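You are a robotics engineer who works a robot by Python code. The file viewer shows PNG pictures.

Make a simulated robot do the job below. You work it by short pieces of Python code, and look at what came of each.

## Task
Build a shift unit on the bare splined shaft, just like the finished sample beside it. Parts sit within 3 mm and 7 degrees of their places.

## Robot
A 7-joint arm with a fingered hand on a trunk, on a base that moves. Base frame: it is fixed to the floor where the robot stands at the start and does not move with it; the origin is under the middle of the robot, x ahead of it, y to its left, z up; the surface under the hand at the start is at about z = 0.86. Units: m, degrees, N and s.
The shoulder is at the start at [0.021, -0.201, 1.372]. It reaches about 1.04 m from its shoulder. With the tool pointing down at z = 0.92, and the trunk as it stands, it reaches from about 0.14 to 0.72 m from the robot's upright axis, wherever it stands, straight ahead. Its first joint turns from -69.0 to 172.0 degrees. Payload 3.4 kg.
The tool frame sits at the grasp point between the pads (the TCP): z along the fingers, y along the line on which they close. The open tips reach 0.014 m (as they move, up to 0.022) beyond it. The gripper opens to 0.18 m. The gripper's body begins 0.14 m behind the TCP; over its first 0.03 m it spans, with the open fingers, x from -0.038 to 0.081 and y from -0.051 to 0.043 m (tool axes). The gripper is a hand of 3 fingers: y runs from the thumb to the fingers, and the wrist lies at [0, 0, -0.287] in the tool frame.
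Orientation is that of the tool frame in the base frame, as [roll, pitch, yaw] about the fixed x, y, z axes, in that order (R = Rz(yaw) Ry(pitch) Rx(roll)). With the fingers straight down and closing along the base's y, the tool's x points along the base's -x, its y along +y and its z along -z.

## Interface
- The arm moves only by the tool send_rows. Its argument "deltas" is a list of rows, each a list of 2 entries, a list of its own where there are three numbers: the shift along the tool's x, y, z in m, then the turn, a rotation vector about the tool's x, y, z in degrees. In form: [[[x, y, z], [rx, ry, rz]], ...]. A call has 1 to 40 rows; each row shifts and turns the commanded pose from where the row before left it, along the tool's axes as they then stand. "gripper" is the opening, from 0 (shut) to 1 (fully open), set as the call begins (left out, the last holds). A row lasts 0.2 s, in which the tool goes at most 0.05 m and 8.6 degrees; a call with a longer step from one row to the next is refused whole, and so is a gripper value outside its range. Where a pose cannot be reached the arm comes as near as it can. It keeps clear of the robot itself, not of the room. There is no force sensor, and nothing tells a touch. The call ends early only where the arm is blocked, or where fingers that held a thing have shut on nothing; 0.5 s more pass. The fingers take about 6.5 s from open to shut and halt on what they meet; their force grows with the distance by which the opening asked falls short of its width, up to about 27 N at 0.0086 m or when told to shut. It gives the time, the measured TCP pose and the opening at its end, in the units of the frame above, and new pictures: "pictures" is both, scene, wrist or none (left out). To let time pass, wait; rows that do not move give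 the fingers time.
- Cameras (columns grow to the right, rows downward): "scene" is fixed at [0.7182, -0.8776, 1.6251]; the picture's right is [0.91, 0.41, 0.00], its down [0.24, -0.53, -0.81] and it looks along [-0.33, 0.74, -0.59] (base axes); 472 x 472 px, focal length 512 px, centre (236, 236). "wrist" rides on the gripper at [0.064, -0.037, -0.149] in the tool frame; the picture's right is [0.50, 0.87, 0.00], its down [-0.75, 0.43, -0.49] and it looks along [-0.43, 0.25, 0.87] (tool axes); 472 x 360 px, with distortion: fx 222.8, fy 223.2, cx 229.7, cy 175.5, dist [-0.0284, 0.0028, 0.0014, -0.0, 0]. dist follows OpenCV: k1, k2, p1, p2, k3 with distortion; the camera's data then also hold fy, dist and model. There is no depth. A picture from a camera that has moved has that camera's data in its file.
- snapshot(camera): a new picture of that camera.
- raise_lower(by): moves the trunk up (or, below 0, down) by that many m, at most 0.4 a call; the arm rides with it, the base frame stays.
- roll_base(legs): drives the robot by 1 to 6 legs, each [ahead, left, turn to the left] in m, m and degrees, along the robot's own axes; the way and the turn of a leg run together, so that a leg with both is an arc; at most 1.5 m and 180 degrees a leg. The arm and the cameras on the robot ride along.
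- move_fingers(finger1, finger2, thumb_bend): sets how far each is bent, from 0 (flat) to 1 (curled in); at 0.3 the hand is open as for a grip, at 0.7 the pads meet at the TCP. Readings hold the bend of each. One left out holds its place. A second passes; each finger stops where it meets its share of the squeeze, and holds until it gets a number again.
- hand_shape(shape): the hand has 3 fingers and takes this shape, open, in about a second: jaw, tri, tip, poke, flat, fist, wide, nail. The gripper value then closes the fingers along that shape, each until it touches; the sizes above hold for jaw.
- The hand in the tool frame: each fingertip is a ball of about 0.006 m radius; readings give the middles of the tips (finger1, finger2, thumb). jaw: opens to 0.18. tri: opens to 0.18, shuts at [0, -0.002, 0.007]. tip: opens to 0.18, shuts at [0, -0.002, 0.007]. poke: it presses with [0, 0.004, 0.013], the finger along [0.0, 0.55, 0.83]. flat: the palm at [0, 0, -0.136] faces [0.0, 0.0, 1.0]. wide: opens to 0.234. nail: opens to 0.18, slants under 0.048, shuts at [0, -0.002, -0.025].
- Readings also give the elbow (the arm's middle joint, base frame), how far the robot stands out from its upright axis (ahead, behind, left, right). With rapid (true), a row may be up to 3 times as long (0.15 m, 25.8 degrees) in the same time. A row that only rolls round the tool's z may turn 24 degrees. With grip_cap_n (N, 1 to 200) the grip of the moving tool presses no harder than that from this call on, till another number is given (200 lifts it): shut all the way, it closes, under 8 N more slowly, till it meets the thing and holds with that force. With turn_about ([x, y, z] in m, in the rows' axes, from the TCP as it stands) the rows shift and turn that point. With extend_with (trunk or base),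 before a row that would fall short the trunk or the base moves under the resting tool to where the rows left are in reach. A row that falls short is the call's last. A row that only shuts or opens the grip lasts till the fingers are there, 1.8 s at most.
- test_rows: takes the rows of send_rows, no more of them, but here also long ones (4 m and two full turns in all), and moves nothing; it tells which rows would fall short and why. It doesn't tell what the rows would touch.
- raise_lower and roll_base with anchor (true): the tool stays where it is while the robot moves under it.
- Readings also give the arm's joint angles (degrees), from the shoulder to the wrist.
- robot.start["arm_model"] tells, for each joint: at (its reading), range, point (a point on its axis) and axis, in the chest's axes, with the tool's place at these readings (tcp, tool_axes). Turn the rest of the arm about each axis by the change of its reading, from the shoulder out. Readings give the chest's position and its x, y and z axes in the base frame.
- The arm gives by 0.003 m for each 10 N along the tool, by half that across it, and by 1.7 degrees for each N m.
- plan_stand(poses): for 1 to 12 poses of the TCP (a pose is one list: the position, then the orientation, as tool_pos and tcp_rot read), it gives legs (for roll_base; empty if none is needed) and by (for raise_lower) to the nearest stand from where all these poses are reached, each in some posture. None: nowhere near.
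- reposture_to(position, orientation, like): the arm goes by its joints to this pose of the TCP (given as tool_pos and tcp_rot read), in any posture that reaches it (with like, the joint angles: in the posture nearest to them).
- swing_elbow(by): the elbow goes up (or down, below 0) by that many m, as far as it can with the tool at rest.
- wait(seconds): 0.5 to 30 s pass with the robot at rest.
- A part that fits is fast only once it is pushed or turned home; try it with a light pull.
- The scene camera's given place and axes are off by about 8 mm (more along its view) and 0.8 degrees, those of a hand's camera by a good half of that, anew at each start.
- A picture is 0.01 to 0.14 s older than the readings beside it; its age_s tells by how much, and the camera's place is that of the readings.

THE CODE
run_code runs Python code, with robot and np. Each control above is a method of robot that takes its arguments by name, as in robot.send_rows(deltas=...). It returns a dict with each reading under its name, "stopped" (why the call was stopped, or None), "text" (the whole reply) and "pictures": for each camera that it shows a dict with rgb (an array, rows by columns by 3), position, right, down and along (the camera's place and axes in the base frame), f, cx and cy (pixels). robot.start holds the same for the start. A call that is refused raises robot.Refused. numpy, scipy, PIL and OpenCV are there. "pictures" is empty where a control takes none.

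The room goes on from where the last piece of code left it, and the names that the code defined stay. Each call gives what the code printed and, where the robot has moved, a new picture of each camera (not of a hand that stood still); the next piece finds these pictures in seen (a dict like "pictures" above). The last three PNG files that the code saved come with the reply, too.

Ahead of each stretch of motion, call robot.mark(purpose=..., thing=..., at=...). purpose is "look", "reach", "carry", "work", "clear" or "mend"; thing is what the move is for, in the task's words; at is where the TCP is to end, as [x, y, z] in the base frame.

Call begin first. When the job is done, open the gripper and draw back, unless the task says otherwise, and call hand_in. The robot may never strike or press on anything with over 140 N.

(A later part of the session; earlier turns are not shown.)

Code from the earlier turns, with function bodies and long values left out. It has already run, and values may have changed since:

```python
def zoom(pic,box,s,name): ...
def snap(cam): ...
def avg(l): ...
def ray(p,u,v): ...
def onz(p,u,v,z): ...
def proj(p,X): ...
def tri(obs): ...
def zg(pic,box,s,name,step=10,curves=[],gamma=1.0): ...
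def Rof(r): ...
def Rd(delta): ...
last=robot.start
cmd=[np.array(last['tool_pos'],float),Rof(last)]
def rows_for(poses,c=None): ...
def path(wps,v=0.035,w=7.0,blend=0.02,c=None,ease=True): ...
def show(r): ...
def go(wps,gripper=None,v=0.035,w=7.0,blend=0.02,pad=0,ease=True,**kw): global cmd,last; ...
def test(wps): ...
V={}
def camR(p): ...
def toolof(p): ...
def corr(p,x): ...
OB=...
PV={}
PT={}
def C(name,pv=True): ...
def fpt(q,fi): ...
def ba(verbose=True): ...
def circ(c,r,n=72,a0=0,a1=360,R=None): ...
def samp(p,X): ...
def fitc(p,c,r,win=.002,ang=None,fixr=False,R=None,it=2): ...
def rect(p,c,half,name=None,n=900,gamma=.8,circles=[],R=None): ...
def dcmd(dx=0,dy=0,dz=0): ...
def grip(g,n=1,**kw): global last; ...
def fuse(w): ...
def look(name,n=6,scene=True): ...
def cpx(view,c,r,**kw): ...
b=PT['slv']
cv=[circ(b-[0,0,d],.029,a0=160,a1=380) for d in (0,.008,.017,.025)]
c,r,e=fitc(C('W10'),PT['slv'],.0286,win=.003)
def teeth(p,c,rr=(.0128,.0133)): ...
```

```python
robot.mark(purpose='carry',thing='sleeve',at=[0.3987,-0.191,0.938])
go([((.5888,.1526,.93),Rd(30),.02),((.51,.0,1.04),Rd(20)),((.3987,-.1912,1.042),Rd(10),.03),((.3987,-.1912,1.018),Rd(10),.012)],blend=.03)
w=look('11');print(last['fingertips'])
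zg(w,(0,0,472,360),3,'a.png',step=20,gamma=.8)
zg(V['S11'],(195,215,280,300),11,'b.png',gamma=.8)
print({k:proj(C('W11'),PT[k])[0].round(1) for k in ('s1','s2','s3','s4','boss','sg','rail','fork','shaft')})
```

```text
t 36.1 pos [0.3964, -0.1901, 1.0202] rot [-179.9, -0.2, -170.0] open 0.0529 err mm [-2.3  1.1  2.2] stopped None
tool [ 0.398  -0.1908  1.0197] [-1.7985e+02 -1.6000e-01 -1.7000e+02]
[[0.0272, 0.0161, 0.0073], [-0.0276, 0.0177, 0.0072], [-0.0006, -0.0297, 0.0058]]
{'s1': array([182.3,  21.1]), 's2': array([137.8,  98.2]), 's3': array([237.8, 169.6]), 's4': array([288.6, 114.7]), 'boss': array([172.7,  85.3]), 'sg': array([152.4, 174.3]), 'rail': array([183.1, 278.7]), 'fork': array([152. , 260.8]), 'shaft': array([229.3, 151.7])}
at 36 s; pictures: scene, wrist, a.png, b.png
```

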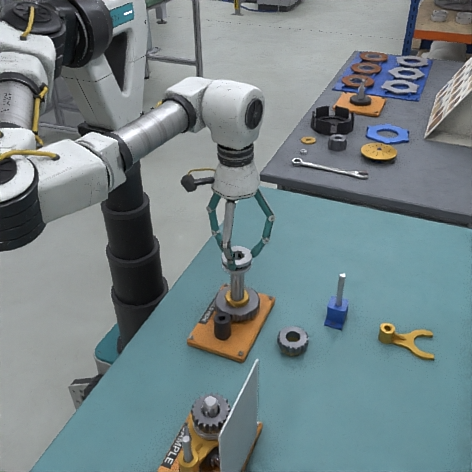

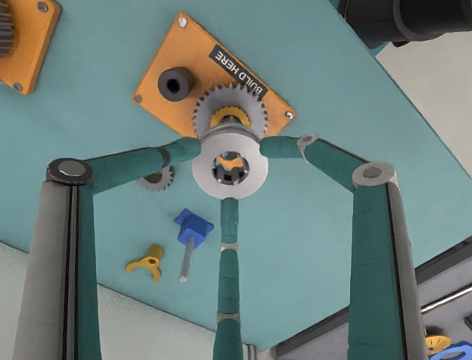

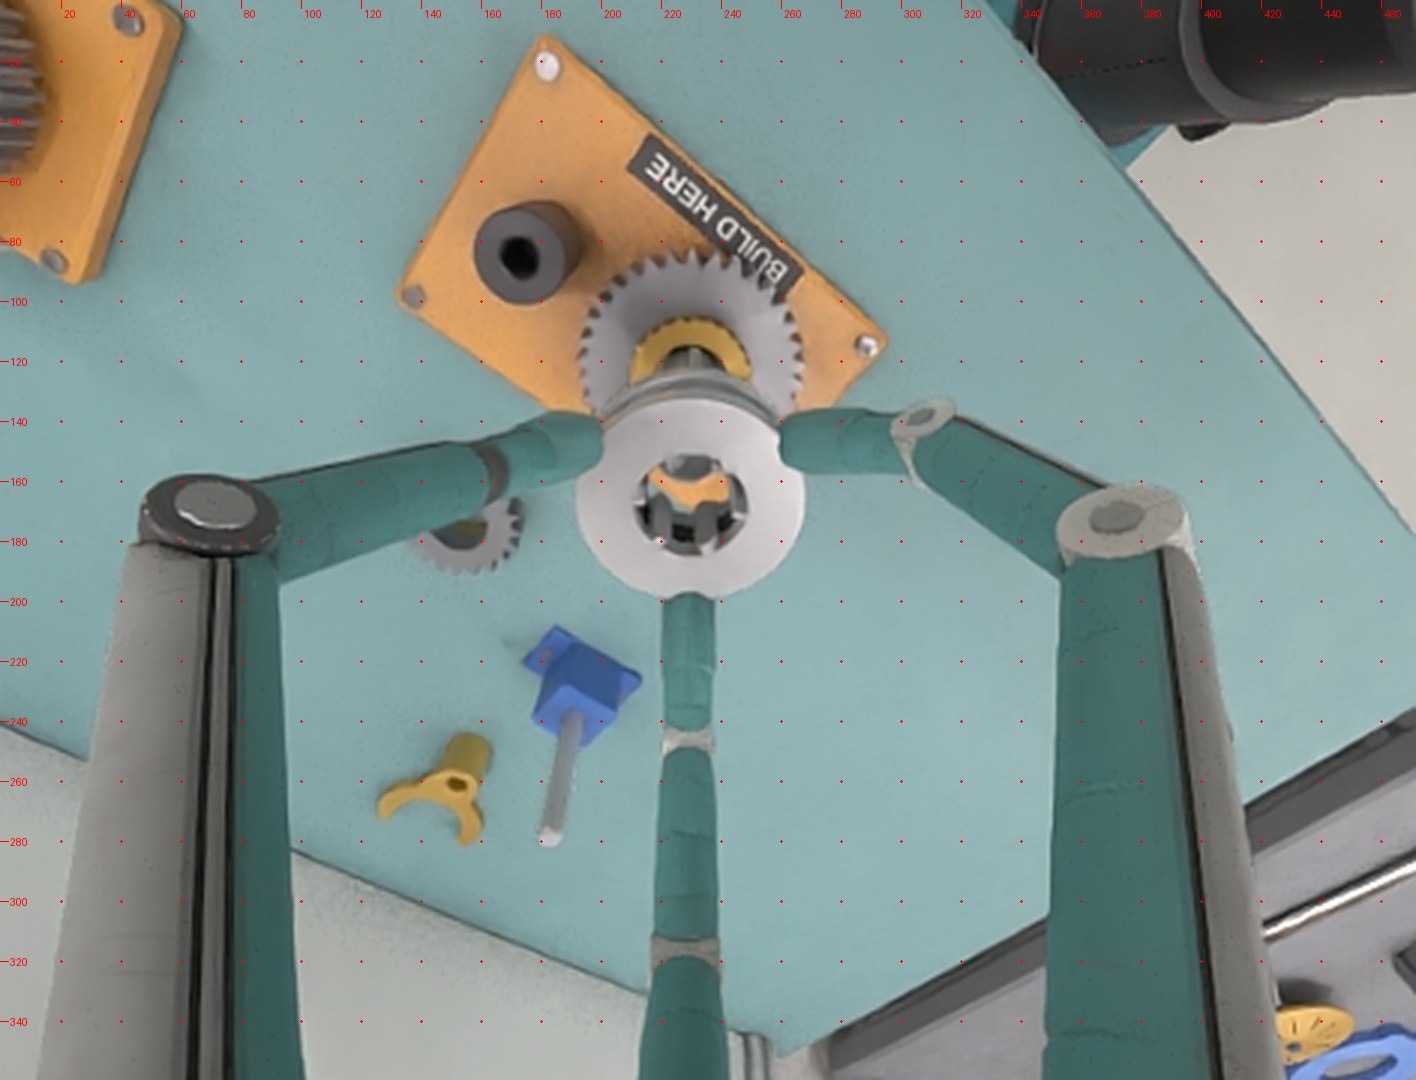

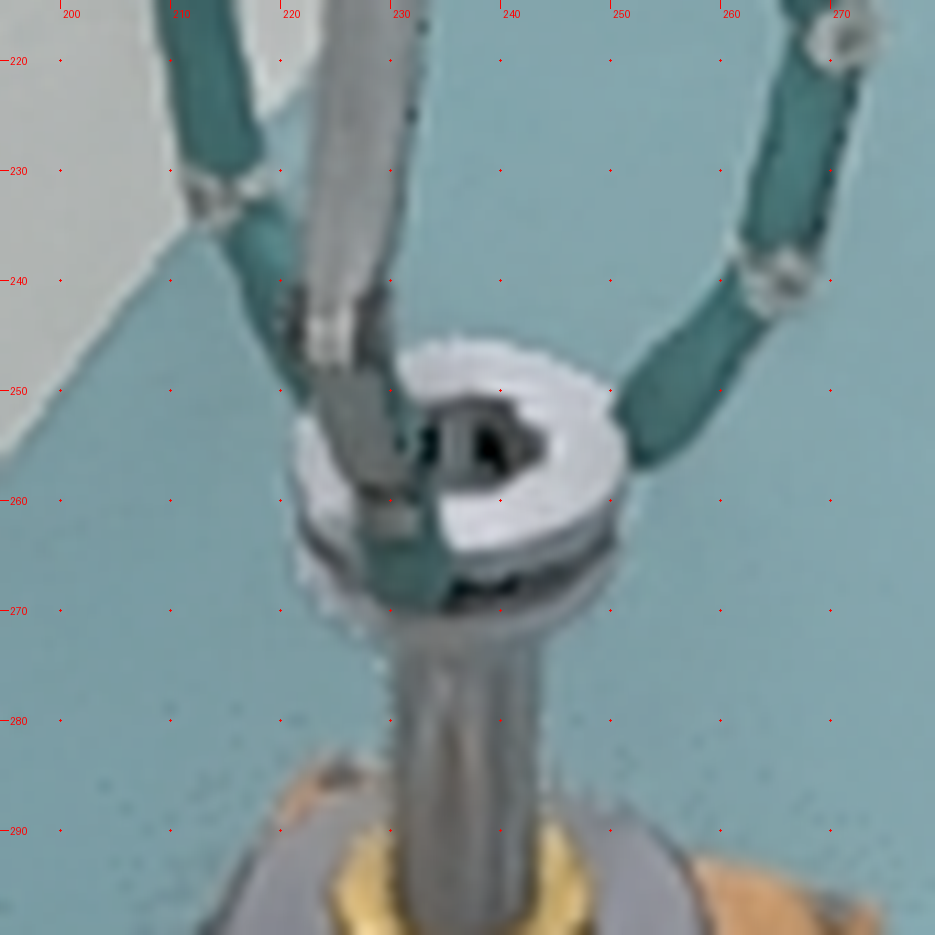

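```python
OB['s1']['W11']=(182,21.3);OB['s2']['W11']=(137.5,98.4);OB['s4']['W11']=(288.8,114.8);OB['l1']['W11']=(208.2,55.3);OB['l4']['W11']=(215.8,43.6);OB['l3']['W11']=(267.8,89)
OB['rail']['W11']=(183,278.6);OB['fork']['W11']=(152,260.8);OB['p4']['W11']=(42.2,6.3);OB['p3']['W11']=(17.5,86.3)
OB['boss']['W11']=cpx('W11',PT['boss'],.016)
ba(False);SH=PT['shaft'][:2].copy();print(PT['shaft'],PT['boss'],PV['W11'])
g=cpx('W11',[*SH,1.016],.0286);s=cpx('S11',[*SH,1.016],.0286,win=.003,ang=np.r_[-60:20:4,60:130:4,180:210:4])
X,e=tri([(C('W11'),*g),(C('S11'),*s)]);print(g,X,e,teeth(C('W11'),X))
rect(C('W11'),X,.035,'a.png',circles=[.029,.014])
cv=[np.array([[*SH,z]+.0135*np.array([np.cos(a),np.sin(a),0]) for z in (.91,.968)]) for a in np.radians([211.5,271.5,331.5])]
zg(C('W8'),(190,150,270,285),8,'b.png',gamma=.8,curves=cv)
```

```text
W11 [ 0.4009 -0.2648  0.9207] 0.0157 0.00019
cost 36.083182189313085 156
S [1.2 2.1 5.3] [-0.74 -0.86  0.19]
W [ 1.8 -5.9  1.3] [-0.47 -0.2  -0.21] sd [0.4 0.5 0.8] [0.08 0.07 0.07]
finger [ 0.0765  0.0084 -0.0807  0.0924  0.0074 -0.0319] [-0.4  0.9  0.   0.2 -0.3  1.4 -0.2  0.1 -1.  -0.5  1.  -0.2  0.3 -0.3
 -0.7 -0.   0.9  0.9 -0.6  1.1 -0.1 -0.5 -0.7 -1.1  0.4 -0.7  0.9 -0.1
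 -0.  -0.4  0.2 -0.9 -0.8  0.1 -0.6 -0.5]
[ 0.39841783 -0.18972567  0.98326723] [ 0.40043792 -0.26493008  0.92069968] [ 1.37537275e-04 -4.38018813e-05 -1.40924780e-04  1.04483367e-04
  1.42930807e-05  6.42555607e-04]
W11 [ 0.3977 -0.1895  1.016 ] 0.0286 0.00017
S11 [ 0.3984 -0.1892  1.016 ] 0.0285 0.00024
(np.float64(229.60070946013977), np.float64(168.81274372821883)) [ 0.39812263 -0.1890753   1.01559127] [array([0.1, 0.4]), array([-0.1,  0.1])] 1.1308301604198325
at 36 s; pictures: a.png, b.png
```

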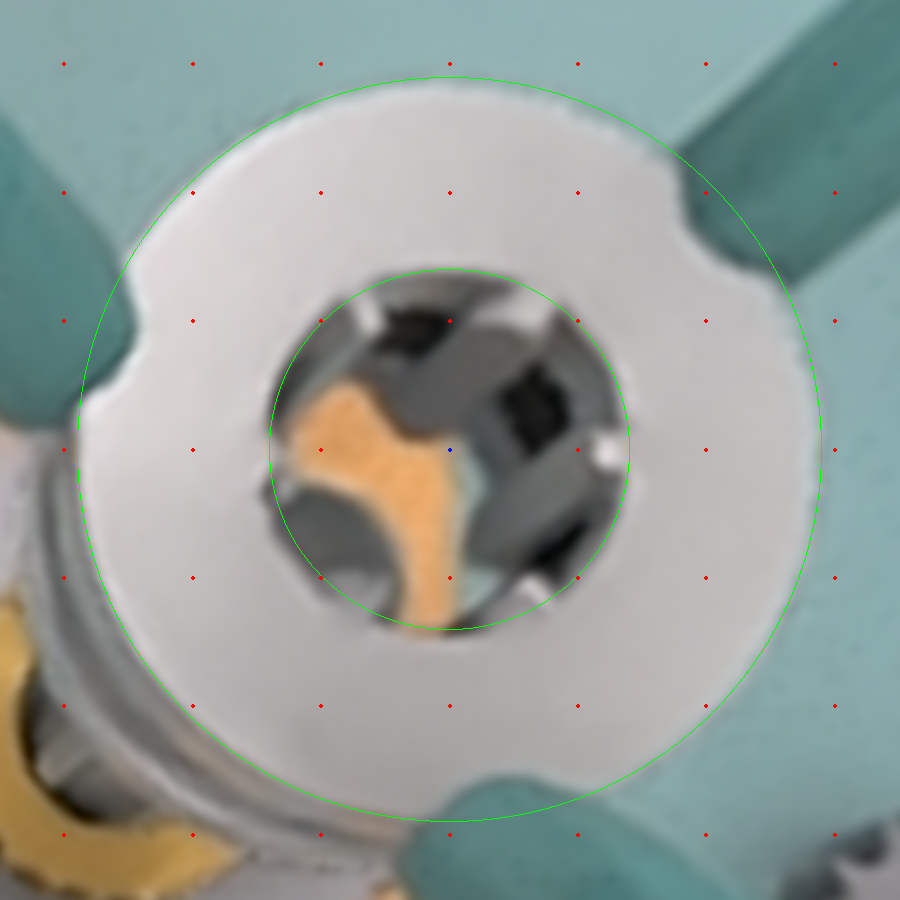

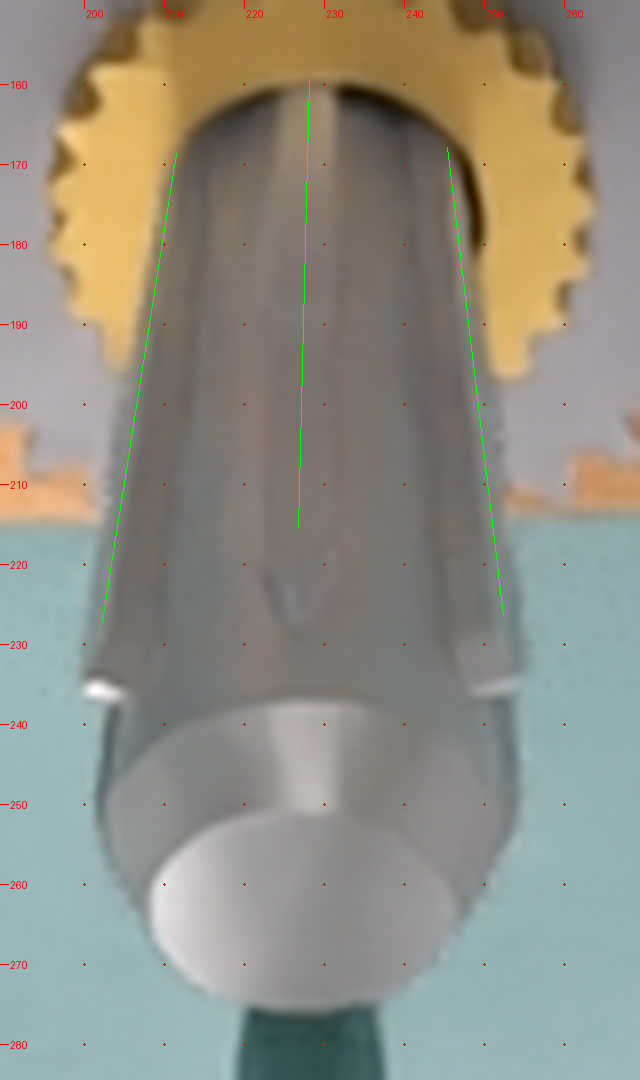

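```python
robot.mark(purpose='carry',thing='sleeve',at=[0.399,-0.1917,0.937])
go([((.3991,-.1917,1.013),Rd(10.8),.004),((.3991,-.1917,.986),Rd(10.8),.005)],blend=.002)
w=look('12');print(last['fingertips'])
g=cpx('W12',[*SH,.9835],.0286);print(g)
zg(w,(170,110,290,220),8,'a.png',step=20,gamma=.8)
zg(V['S12'],(195,225,280,310),11,'b.png',gamma=.8)
```

```text
t 38.3 pos [0.3973, -0.1919, 0.9886] rot [180.0, 0.0, -169.2] open 0.0529 err mm [-1.8 -0.2  2.6] stopped None
tool [ 0.3986 -0.1914  0.9875] [ 1.7996e+02 -3.0000e-02 -1.6920e+02]
[[0.0272, 0.0161, 0.0073], [-0.0277, 0.0158, 0.0066], [-0.0006, -0.0297, 0.0058]]
W12 [ 0.3986 -0.1902  0.9835] 0.0287 0.0002
(np.float64(229.4970353995851), np.float64(168.66762398684241))
at 38 s; pictures: scene, wrist, a.png, b.png
```

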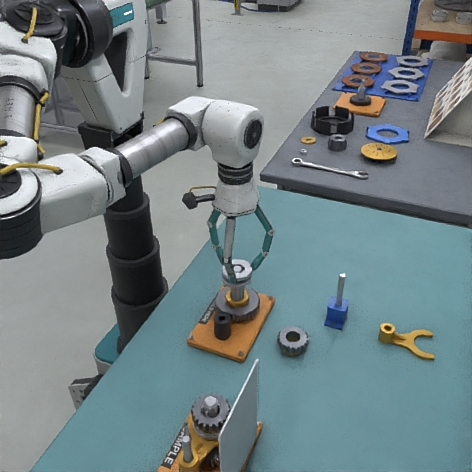

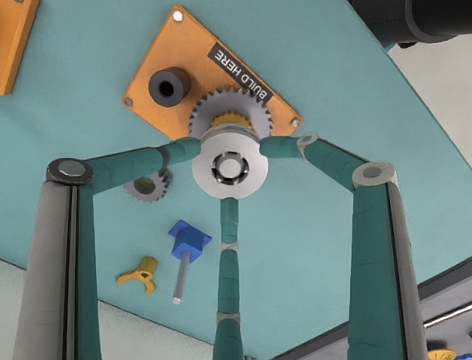

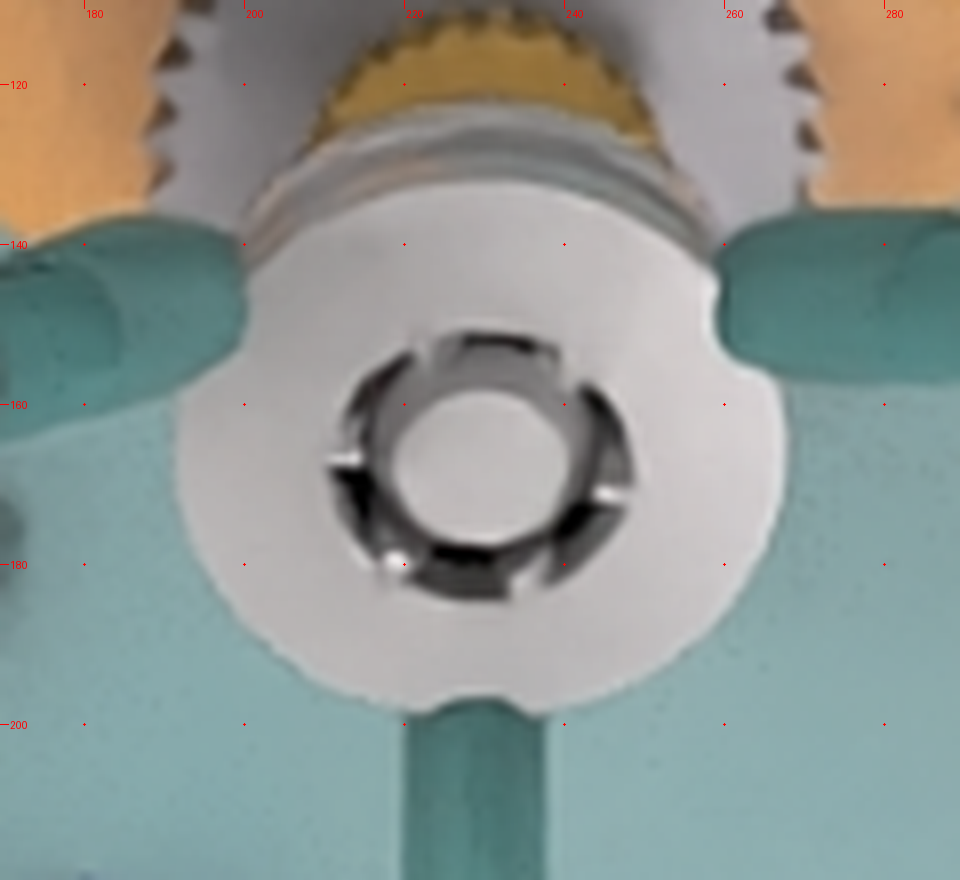

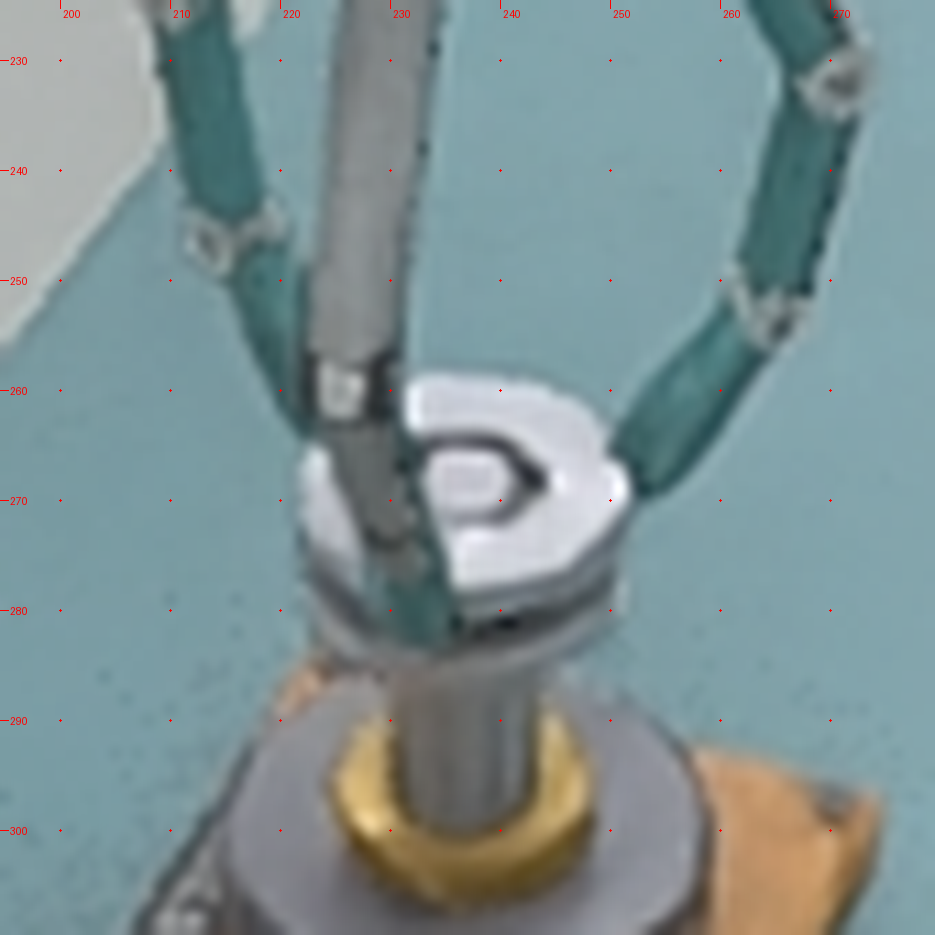

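```python
go([((.3991,-.1915,.946),Rd(10.8),.011),((.3991,-.1915,.9365),Rd(10.8),.004)])
w=look('13');print(last['fingertips'])
g=cpx('W13',[*SH,.935],.0286);print(g)
if abs(g[1]-168.7)<1.5:
    robot.mark(purpose='clear',thing='sleeve',at=[0.399,-0.1915,1.02])
    grip(0.39)
    w=look('14')
    zg(w,(0,0,472,360),3,'a.png',step=20,gamma=.8)
    zg(V['S14'],(195,250,280,345),11,'b.png',gamma=.8)
```

```text
t 40.5 pos [0.398, -0.1907, 0.94] rot [180.0, 0.0, -169.2] open 0.053 err mm [-1.1  0.8  3.5] stopped None
tool [ 0.3984 -0.191   0.9387] [ 1.7998e+02 -2.0000e-02 -1.6920e+02]
[[0.0261, 0.0149, 0.0071], [-0.028, 0.0159, 0.0064], [-0.0006, -0.0297, 0.0058]]
W13 [ 0.3984 -0.19    0.935 ] 0.0289 0.00017
(np.float64(229.0985246612511), np.float64(168.67490341306325))
t 41.8 pos [0.3978, -0.1917, 0.9387] rot [180.0, -0.1, -169.2] open 0.0703 err mm [-1.3 -0.2  2.2] stopped None
[[0.0366, 0.0196, 0.0068], [-0.036, 0.0202, 0.007], [0.0005, -0.0407, 0.0073]]
tool [ 0.3983 -0.1913  0.9377] [ 1.7999e+02 -5.0000e-02 -1.6925e+02]
at 42 s; pictures: scene, wrist, a.png, b.png
```

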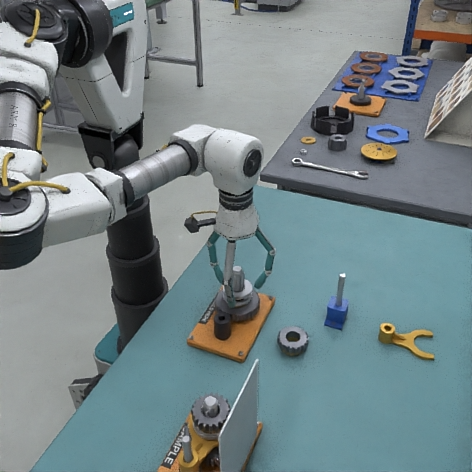

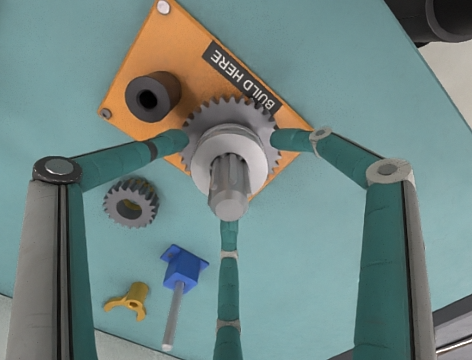

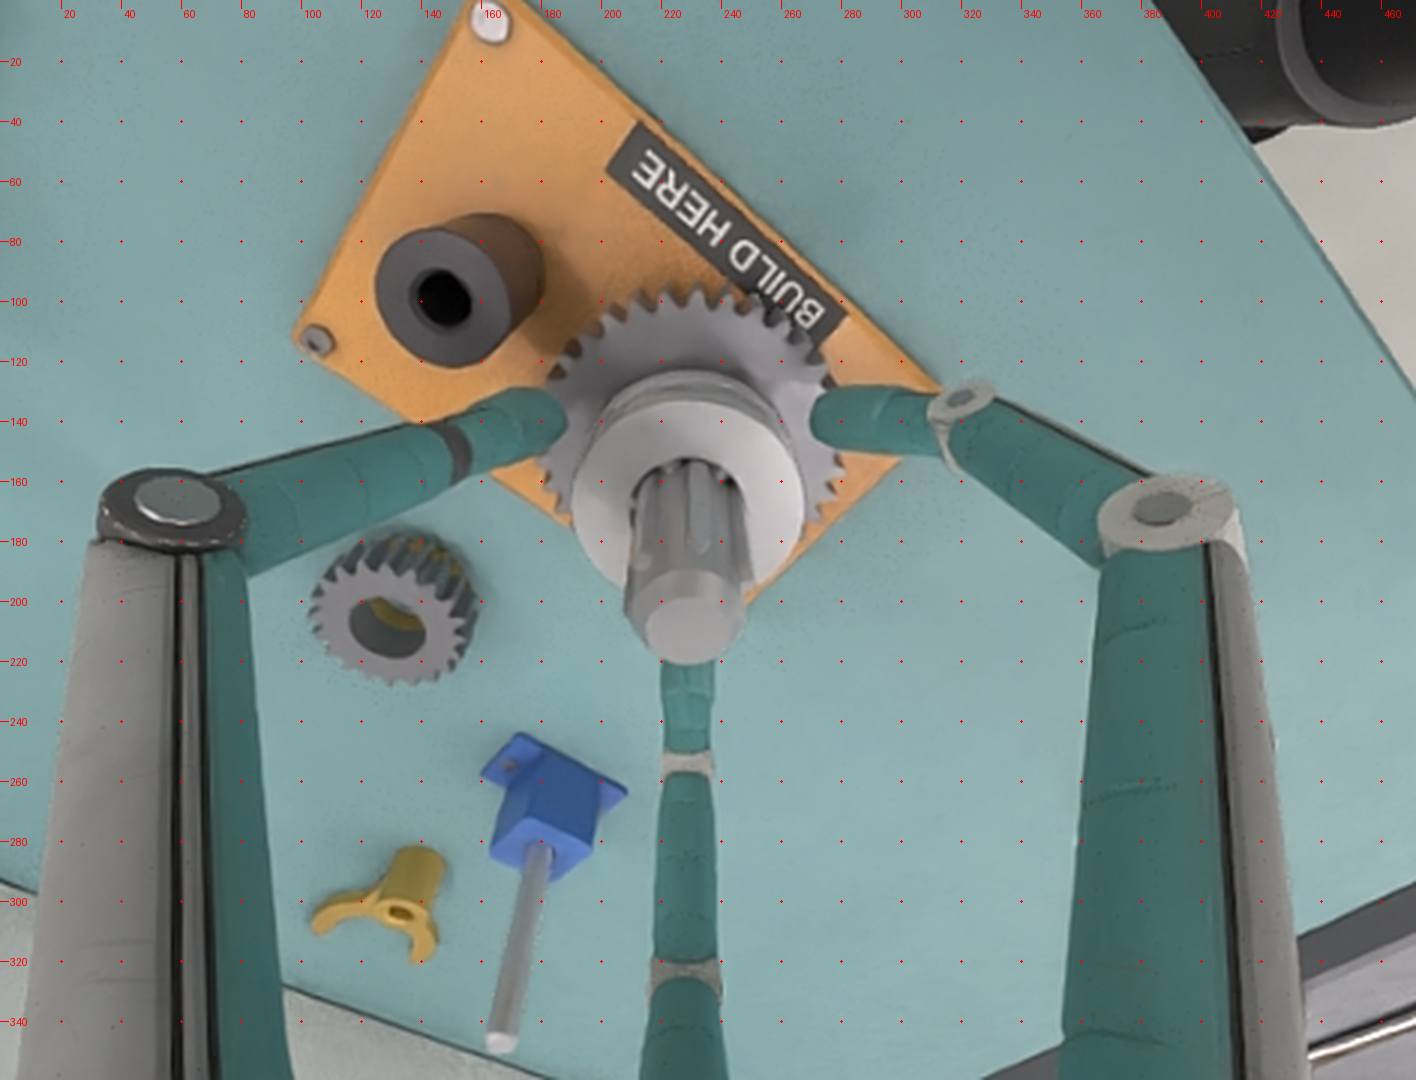

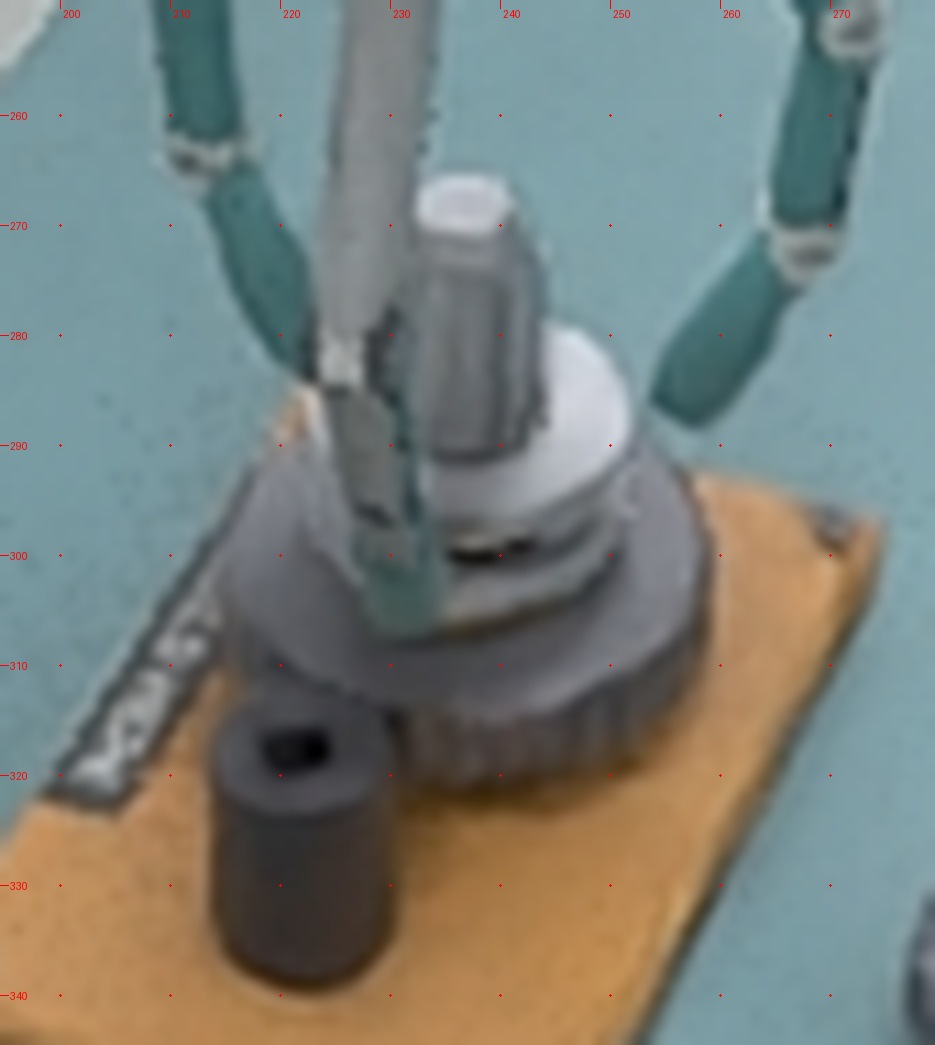

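```python
OB['s1']['W14']=(163,6.5);OB['s2']['W14']=(104.6,113.2);OB['l1']['W14']=(201,56);OB['l4']['W14']=(212,39.7);OB['l3']['W14']=(282.3,104.3)
OB['rail']['W14']=(166.5,347.3);OB['fork']['W14']=(133,303.8)
OB['boss']['W14']=cpx('W14',PT['boss'],.016);OB['sg']['W14']=cpx('W14',PT['sg'],.014);OB['shaft']['W14']=cpx('W14',PT['shaft'],.008,win=.0012)
OB['slv2']={'W14':cpx('W14',[*SH,.935],.0286,ang=np.r_[90:355:5]),'S0':cpx('S14',[*SH,.935],.0286,win=.003,ang=np.r_[-70:80:4,180:210:4])}
ba(False);print({k:PT[k].round(4) for k in ('slv2','fork','rail','shaft','boss')})
t1=tri([(C('S0'),432.3,333.5),(C('W14'),138.3,320.5),(C('W2'),274,283)]);t2=tri([(C('S0'),433.5,356),(C('W14'),104.5,310.5),(C('W2'),247,285.5)]);print(t1,t2)
d=(t1[0]+t2[0])/2-PT['fork'];phi=np.degrees(np.arctan2(d[1],d[0]));print(d,phi)
F=PT['fork'];dl=phi-90
wp=[((.399,-.1915,1.035),Rd(10.8),.03),((F[0],F[1],1.02),Rd(dl)),((F[0],F[1],.92),Rd(dl),.025)]
test(wp+[((F[0],F[1],.885),Rd(dl))])
assert abs(phi-10)<6
robot.mark(purpose='reach',thing='shift fork',at=[F[0],F[1],0.888])
go(wp,blend=.03,w=8)
w=look('15')
zg(w,(110,60,350,300),5,'a.png',gamma=.8)
rect(C('W15'),[.735,-.125,.866],.075,'b.png')
zg(C('S15'),(200,255,275,345),12,'c.png',gamma=.8,curves=[circ([*SH,z],.029,a0=210,a1=240) for z in (.935,.928,.918,.911)])
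```

```text
W14 [ 0.4003 -0.2654  0.9207] 0.0158 0.00011
W14 [ 0.5302 -0.2256  0.8866] 0.0142 0.0001
W14 [ 0.3983 -0.19    0.9833] 0.008 0.00012
W14 [ 0.3991 -0.1899  0.935 ] 0.0291 0.0001
S14 [ 0.3996 -0.1891  0.935 ] 0.0279 0.00026
cost 41.605810610272584 177
S [1.  2.2 5.8] [-0.73 -0.85  0.19]
W [ 1.7 -5.8  1.4] [-0.45 -0.18 -0.2 ] sd [0.4 0.5 0.8] [0.08 0.06 0.07]
finger [ 0.0764  0.0084 -0.0807  0.0923  0.0074 -0.0319] [-0.4  0.8  0.   0.2 -0.3  1.4 -0.2  0.1 -0.9 -0.5  1.  -0.2  0.3 -0.3
 -0.7  0.   0.8  0.9 -0.5  1.1 -0.2 -0.6 -0.7 -1.2  0.3 -0.7  0.9 -0.
  0.1 -0.5  0.3 -1.  -0.7  0.  -0.6 -0.5]
{'slv2': array([ 0.3993, -0.1894,  0.9348]), 'fork': array([ 0.6887, -0.1329,  0.8889]), 'rail': array([ 0.5861, -0.1145,  0.9723]), 'shaft': array([ 0.3984, -0.1898,  0.9833]), 'boss': array([ 0.4004, -0.2649,  0.9207])}
(array([ 0.77198718, -0.08825509,  0.86629042]), [array([ 0.3, -0.5]), array([-0.6, -0.2]), array([ 0.1, -0.5])]) (array([ 0.78148099, -0.14760494,  0.86716046]), [array([ 0.1, -0.1]), array([0.4, 0.2]), array([-0.4, -0.1])])
[ 0.08800566  0.01493153 -0.02219068] 9.629420031450353
every row is in reach
t 46.6 pos [0.6882, -0.1335, 0.9212] rot [-180.0, 0.3, 99.6] open 0.0711 err mm [-0.5 -0.6  1.2] stopped None
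tool [ 0.6888 -0.1332  0.9208] [179.96   0.22  99.64]
at 47 s; pictures: scene, wrist, a.png, b.png, c.png
```

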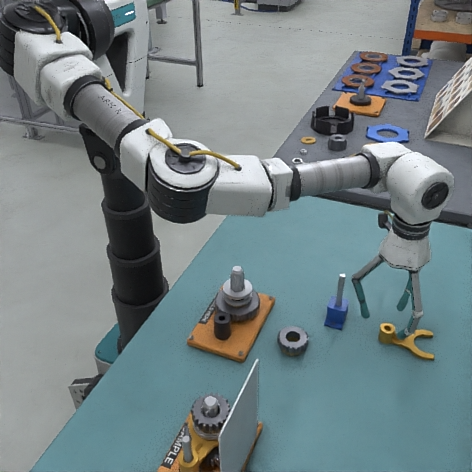

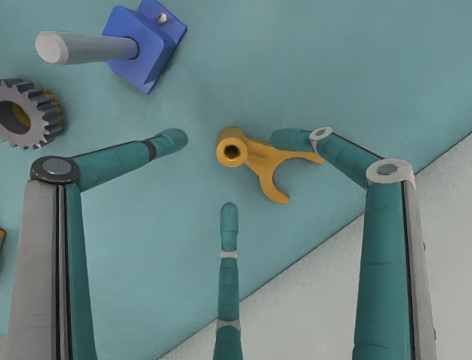

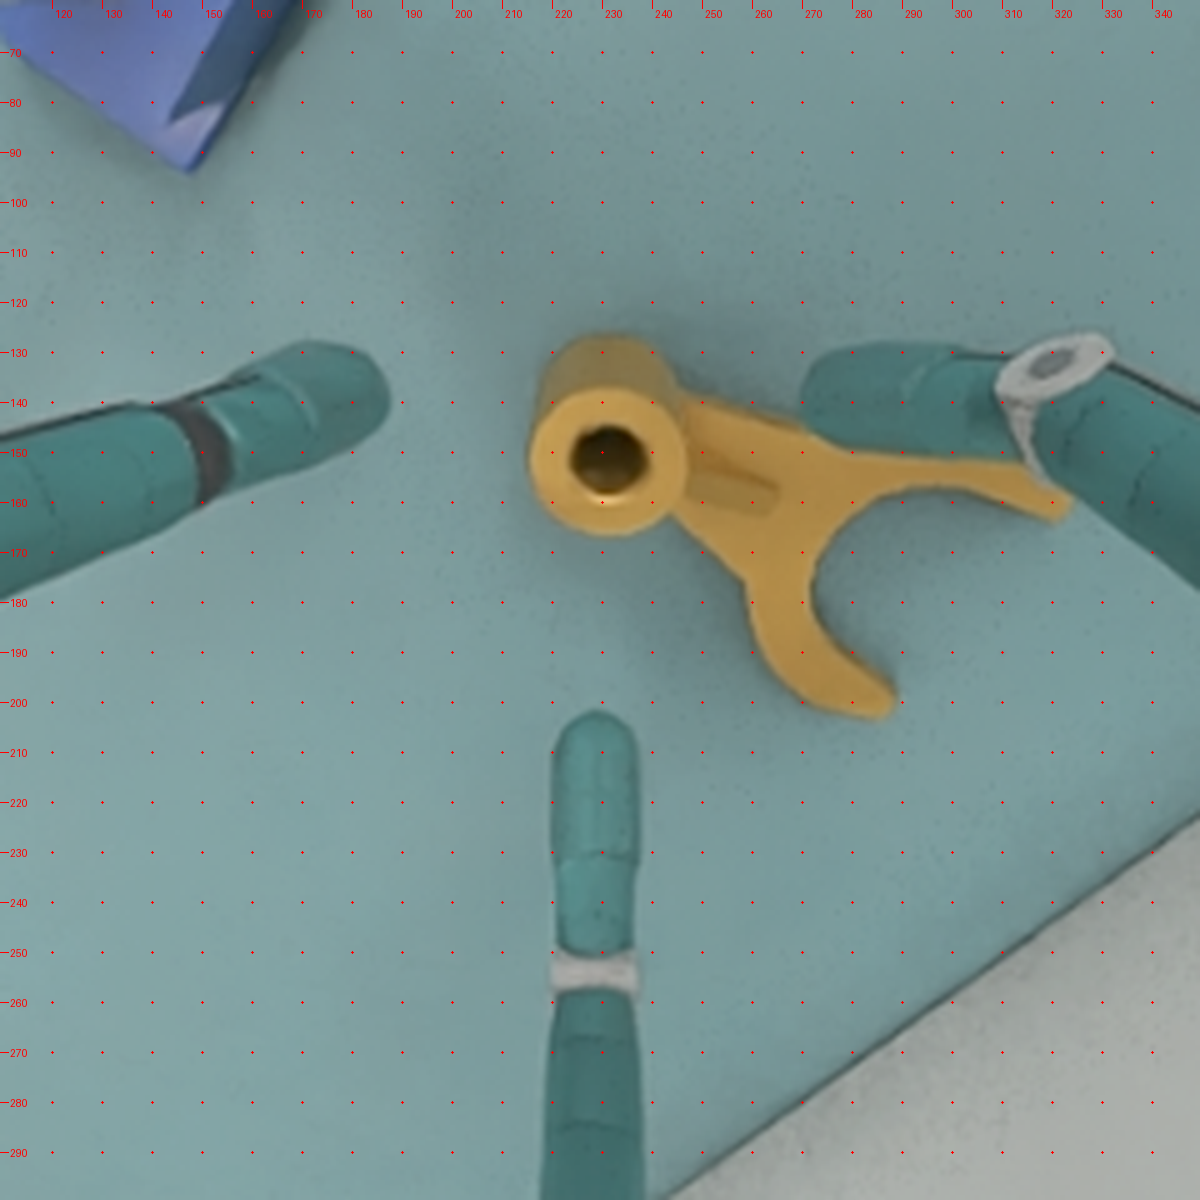

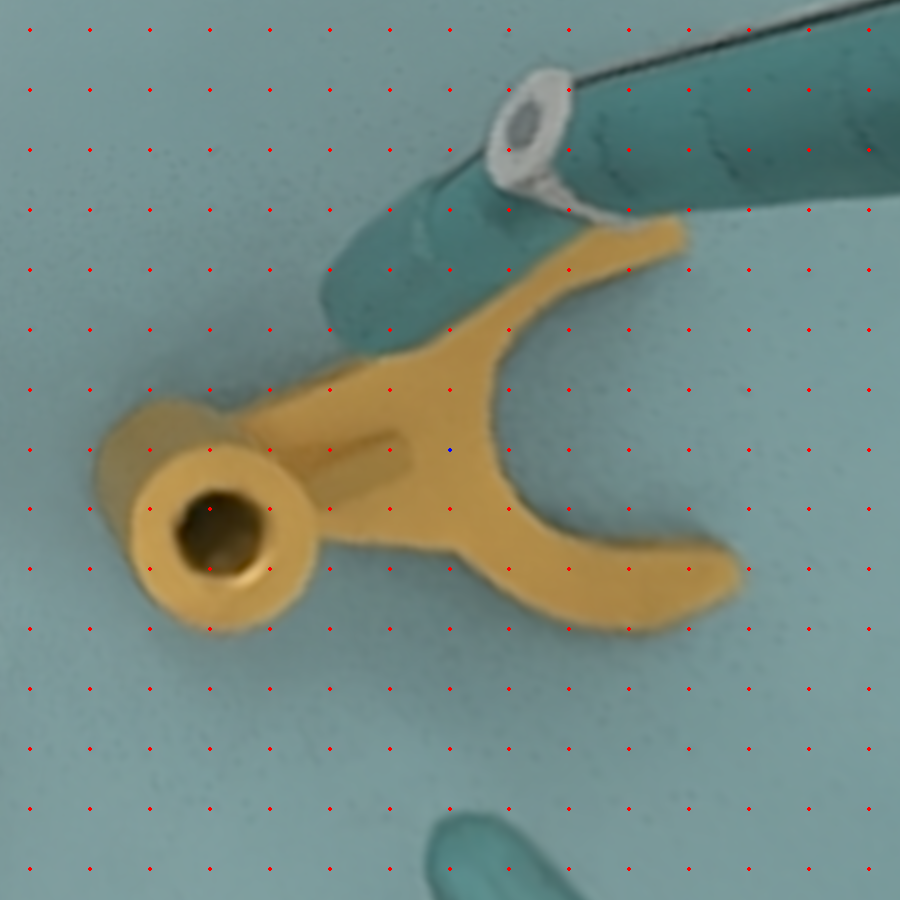

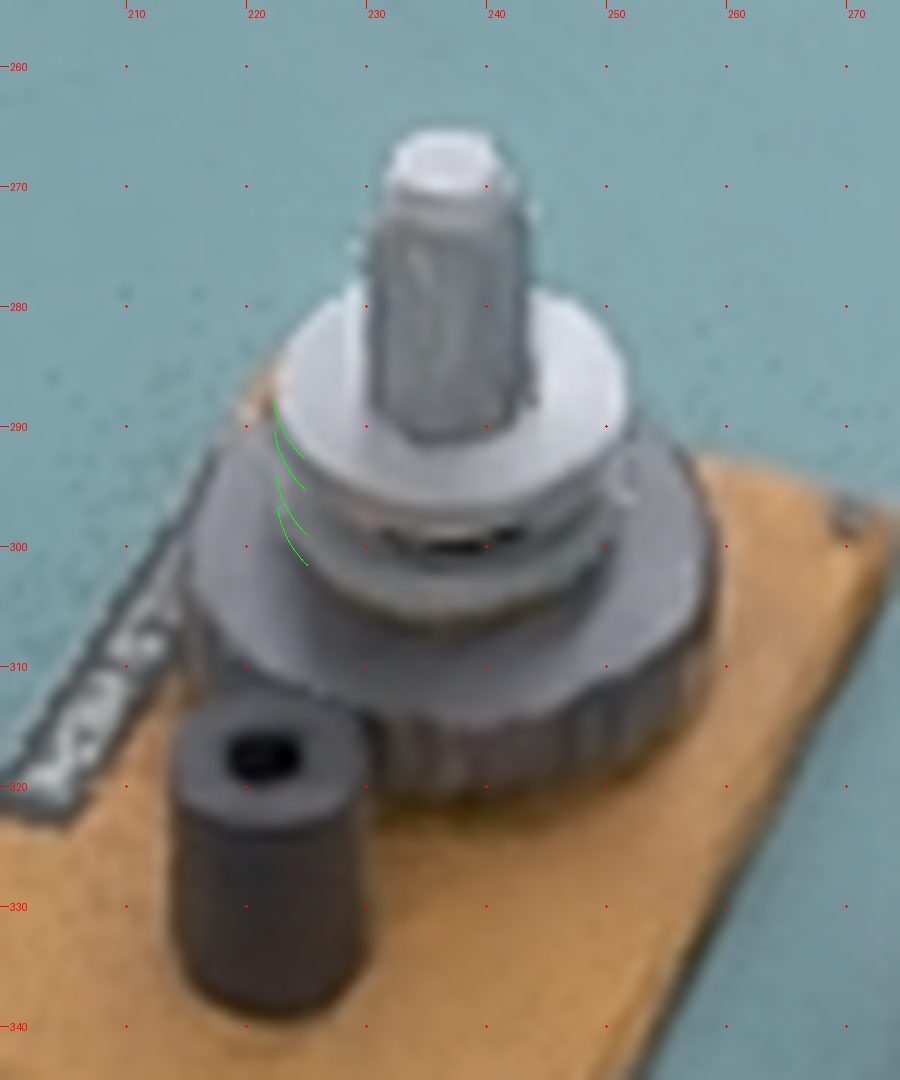

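```python
OB['fork']['W15']=cpx('W15',PT['fork'],.0138)
zg(V['W15'],(25,0,195,100),7,'c.png',gamma=.8)
c,r,e=fitc(C('W15'),[.764,-.120,.8655],.0225,ang=np.r_[100:240:4]);print('jaw',c,r,e)
F=fitc(C('W15'),PT['fork'],.0138)[0];print(F,c-F,np.degrees(np.arctan2(*(c-F)[1::-1])))
tgt=cmd[0]+(F-toolof(V['W15'])[0]);print(tgt)
assert np.linalg.norm(tgt[:2]-cmd[0][:2])<.004
robot.mark(purpose='reach',thing='shift fork',at=[tgt[0],tgt[1],0.884])
go([((tgt[0]-.0005,tgt[1],.884),Rd(dl),.008)],gripper=0.235)
w=look('16',scene=False)
grip(0.0)
w=look('17')
zg(V['W16'],(190,110,350,240),7,'a.png',gamma=.8)
zg(w,(190,110,350,240),7,'b.png',gamma=.8)
```

```text
W15 [ 0.6907 -0.1318  0.8889] 0.0137 0.00011
jaw [ 0.76482019 -0.11921972  0.8655    ] 0.023044146867918662 9.935498966136616e-05
[ 0.6907206  -0.13178119  0.88891612] [ 0.07409959  0.01256147 -0.02341612] 9.621392499347197
[ 0.69062131 -0.13140585  0.8880808 ]
t 48.4 pos [0.6886, -0.1307, 0.8857] rot [-180.0, 0.3, 99.6] open 0.0414 err mm [-1.5  0.7  1.7] stopped None
tool [ 0.6896 -0.1313  0.8852] [179.97   0.25  99.58]
t 49.9 pos [0.6886, -0.1307, 0.8852] rot [-180.0, 0.3, 99.6] open 0.0238 err mm [-1.5  0.7  1.2] stopped None
[[0.0131, 0.0087, 0.0058], [-0.0157, 0.0105, 0.0073], [0.0001, -0.0149, 0.0065]]
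tool [ 0.6893 -0.1311  0.8844] [179.97   0.24  99.57]
at 50 s; pictures: scene, wrist, c.png, a.png, b.png
```

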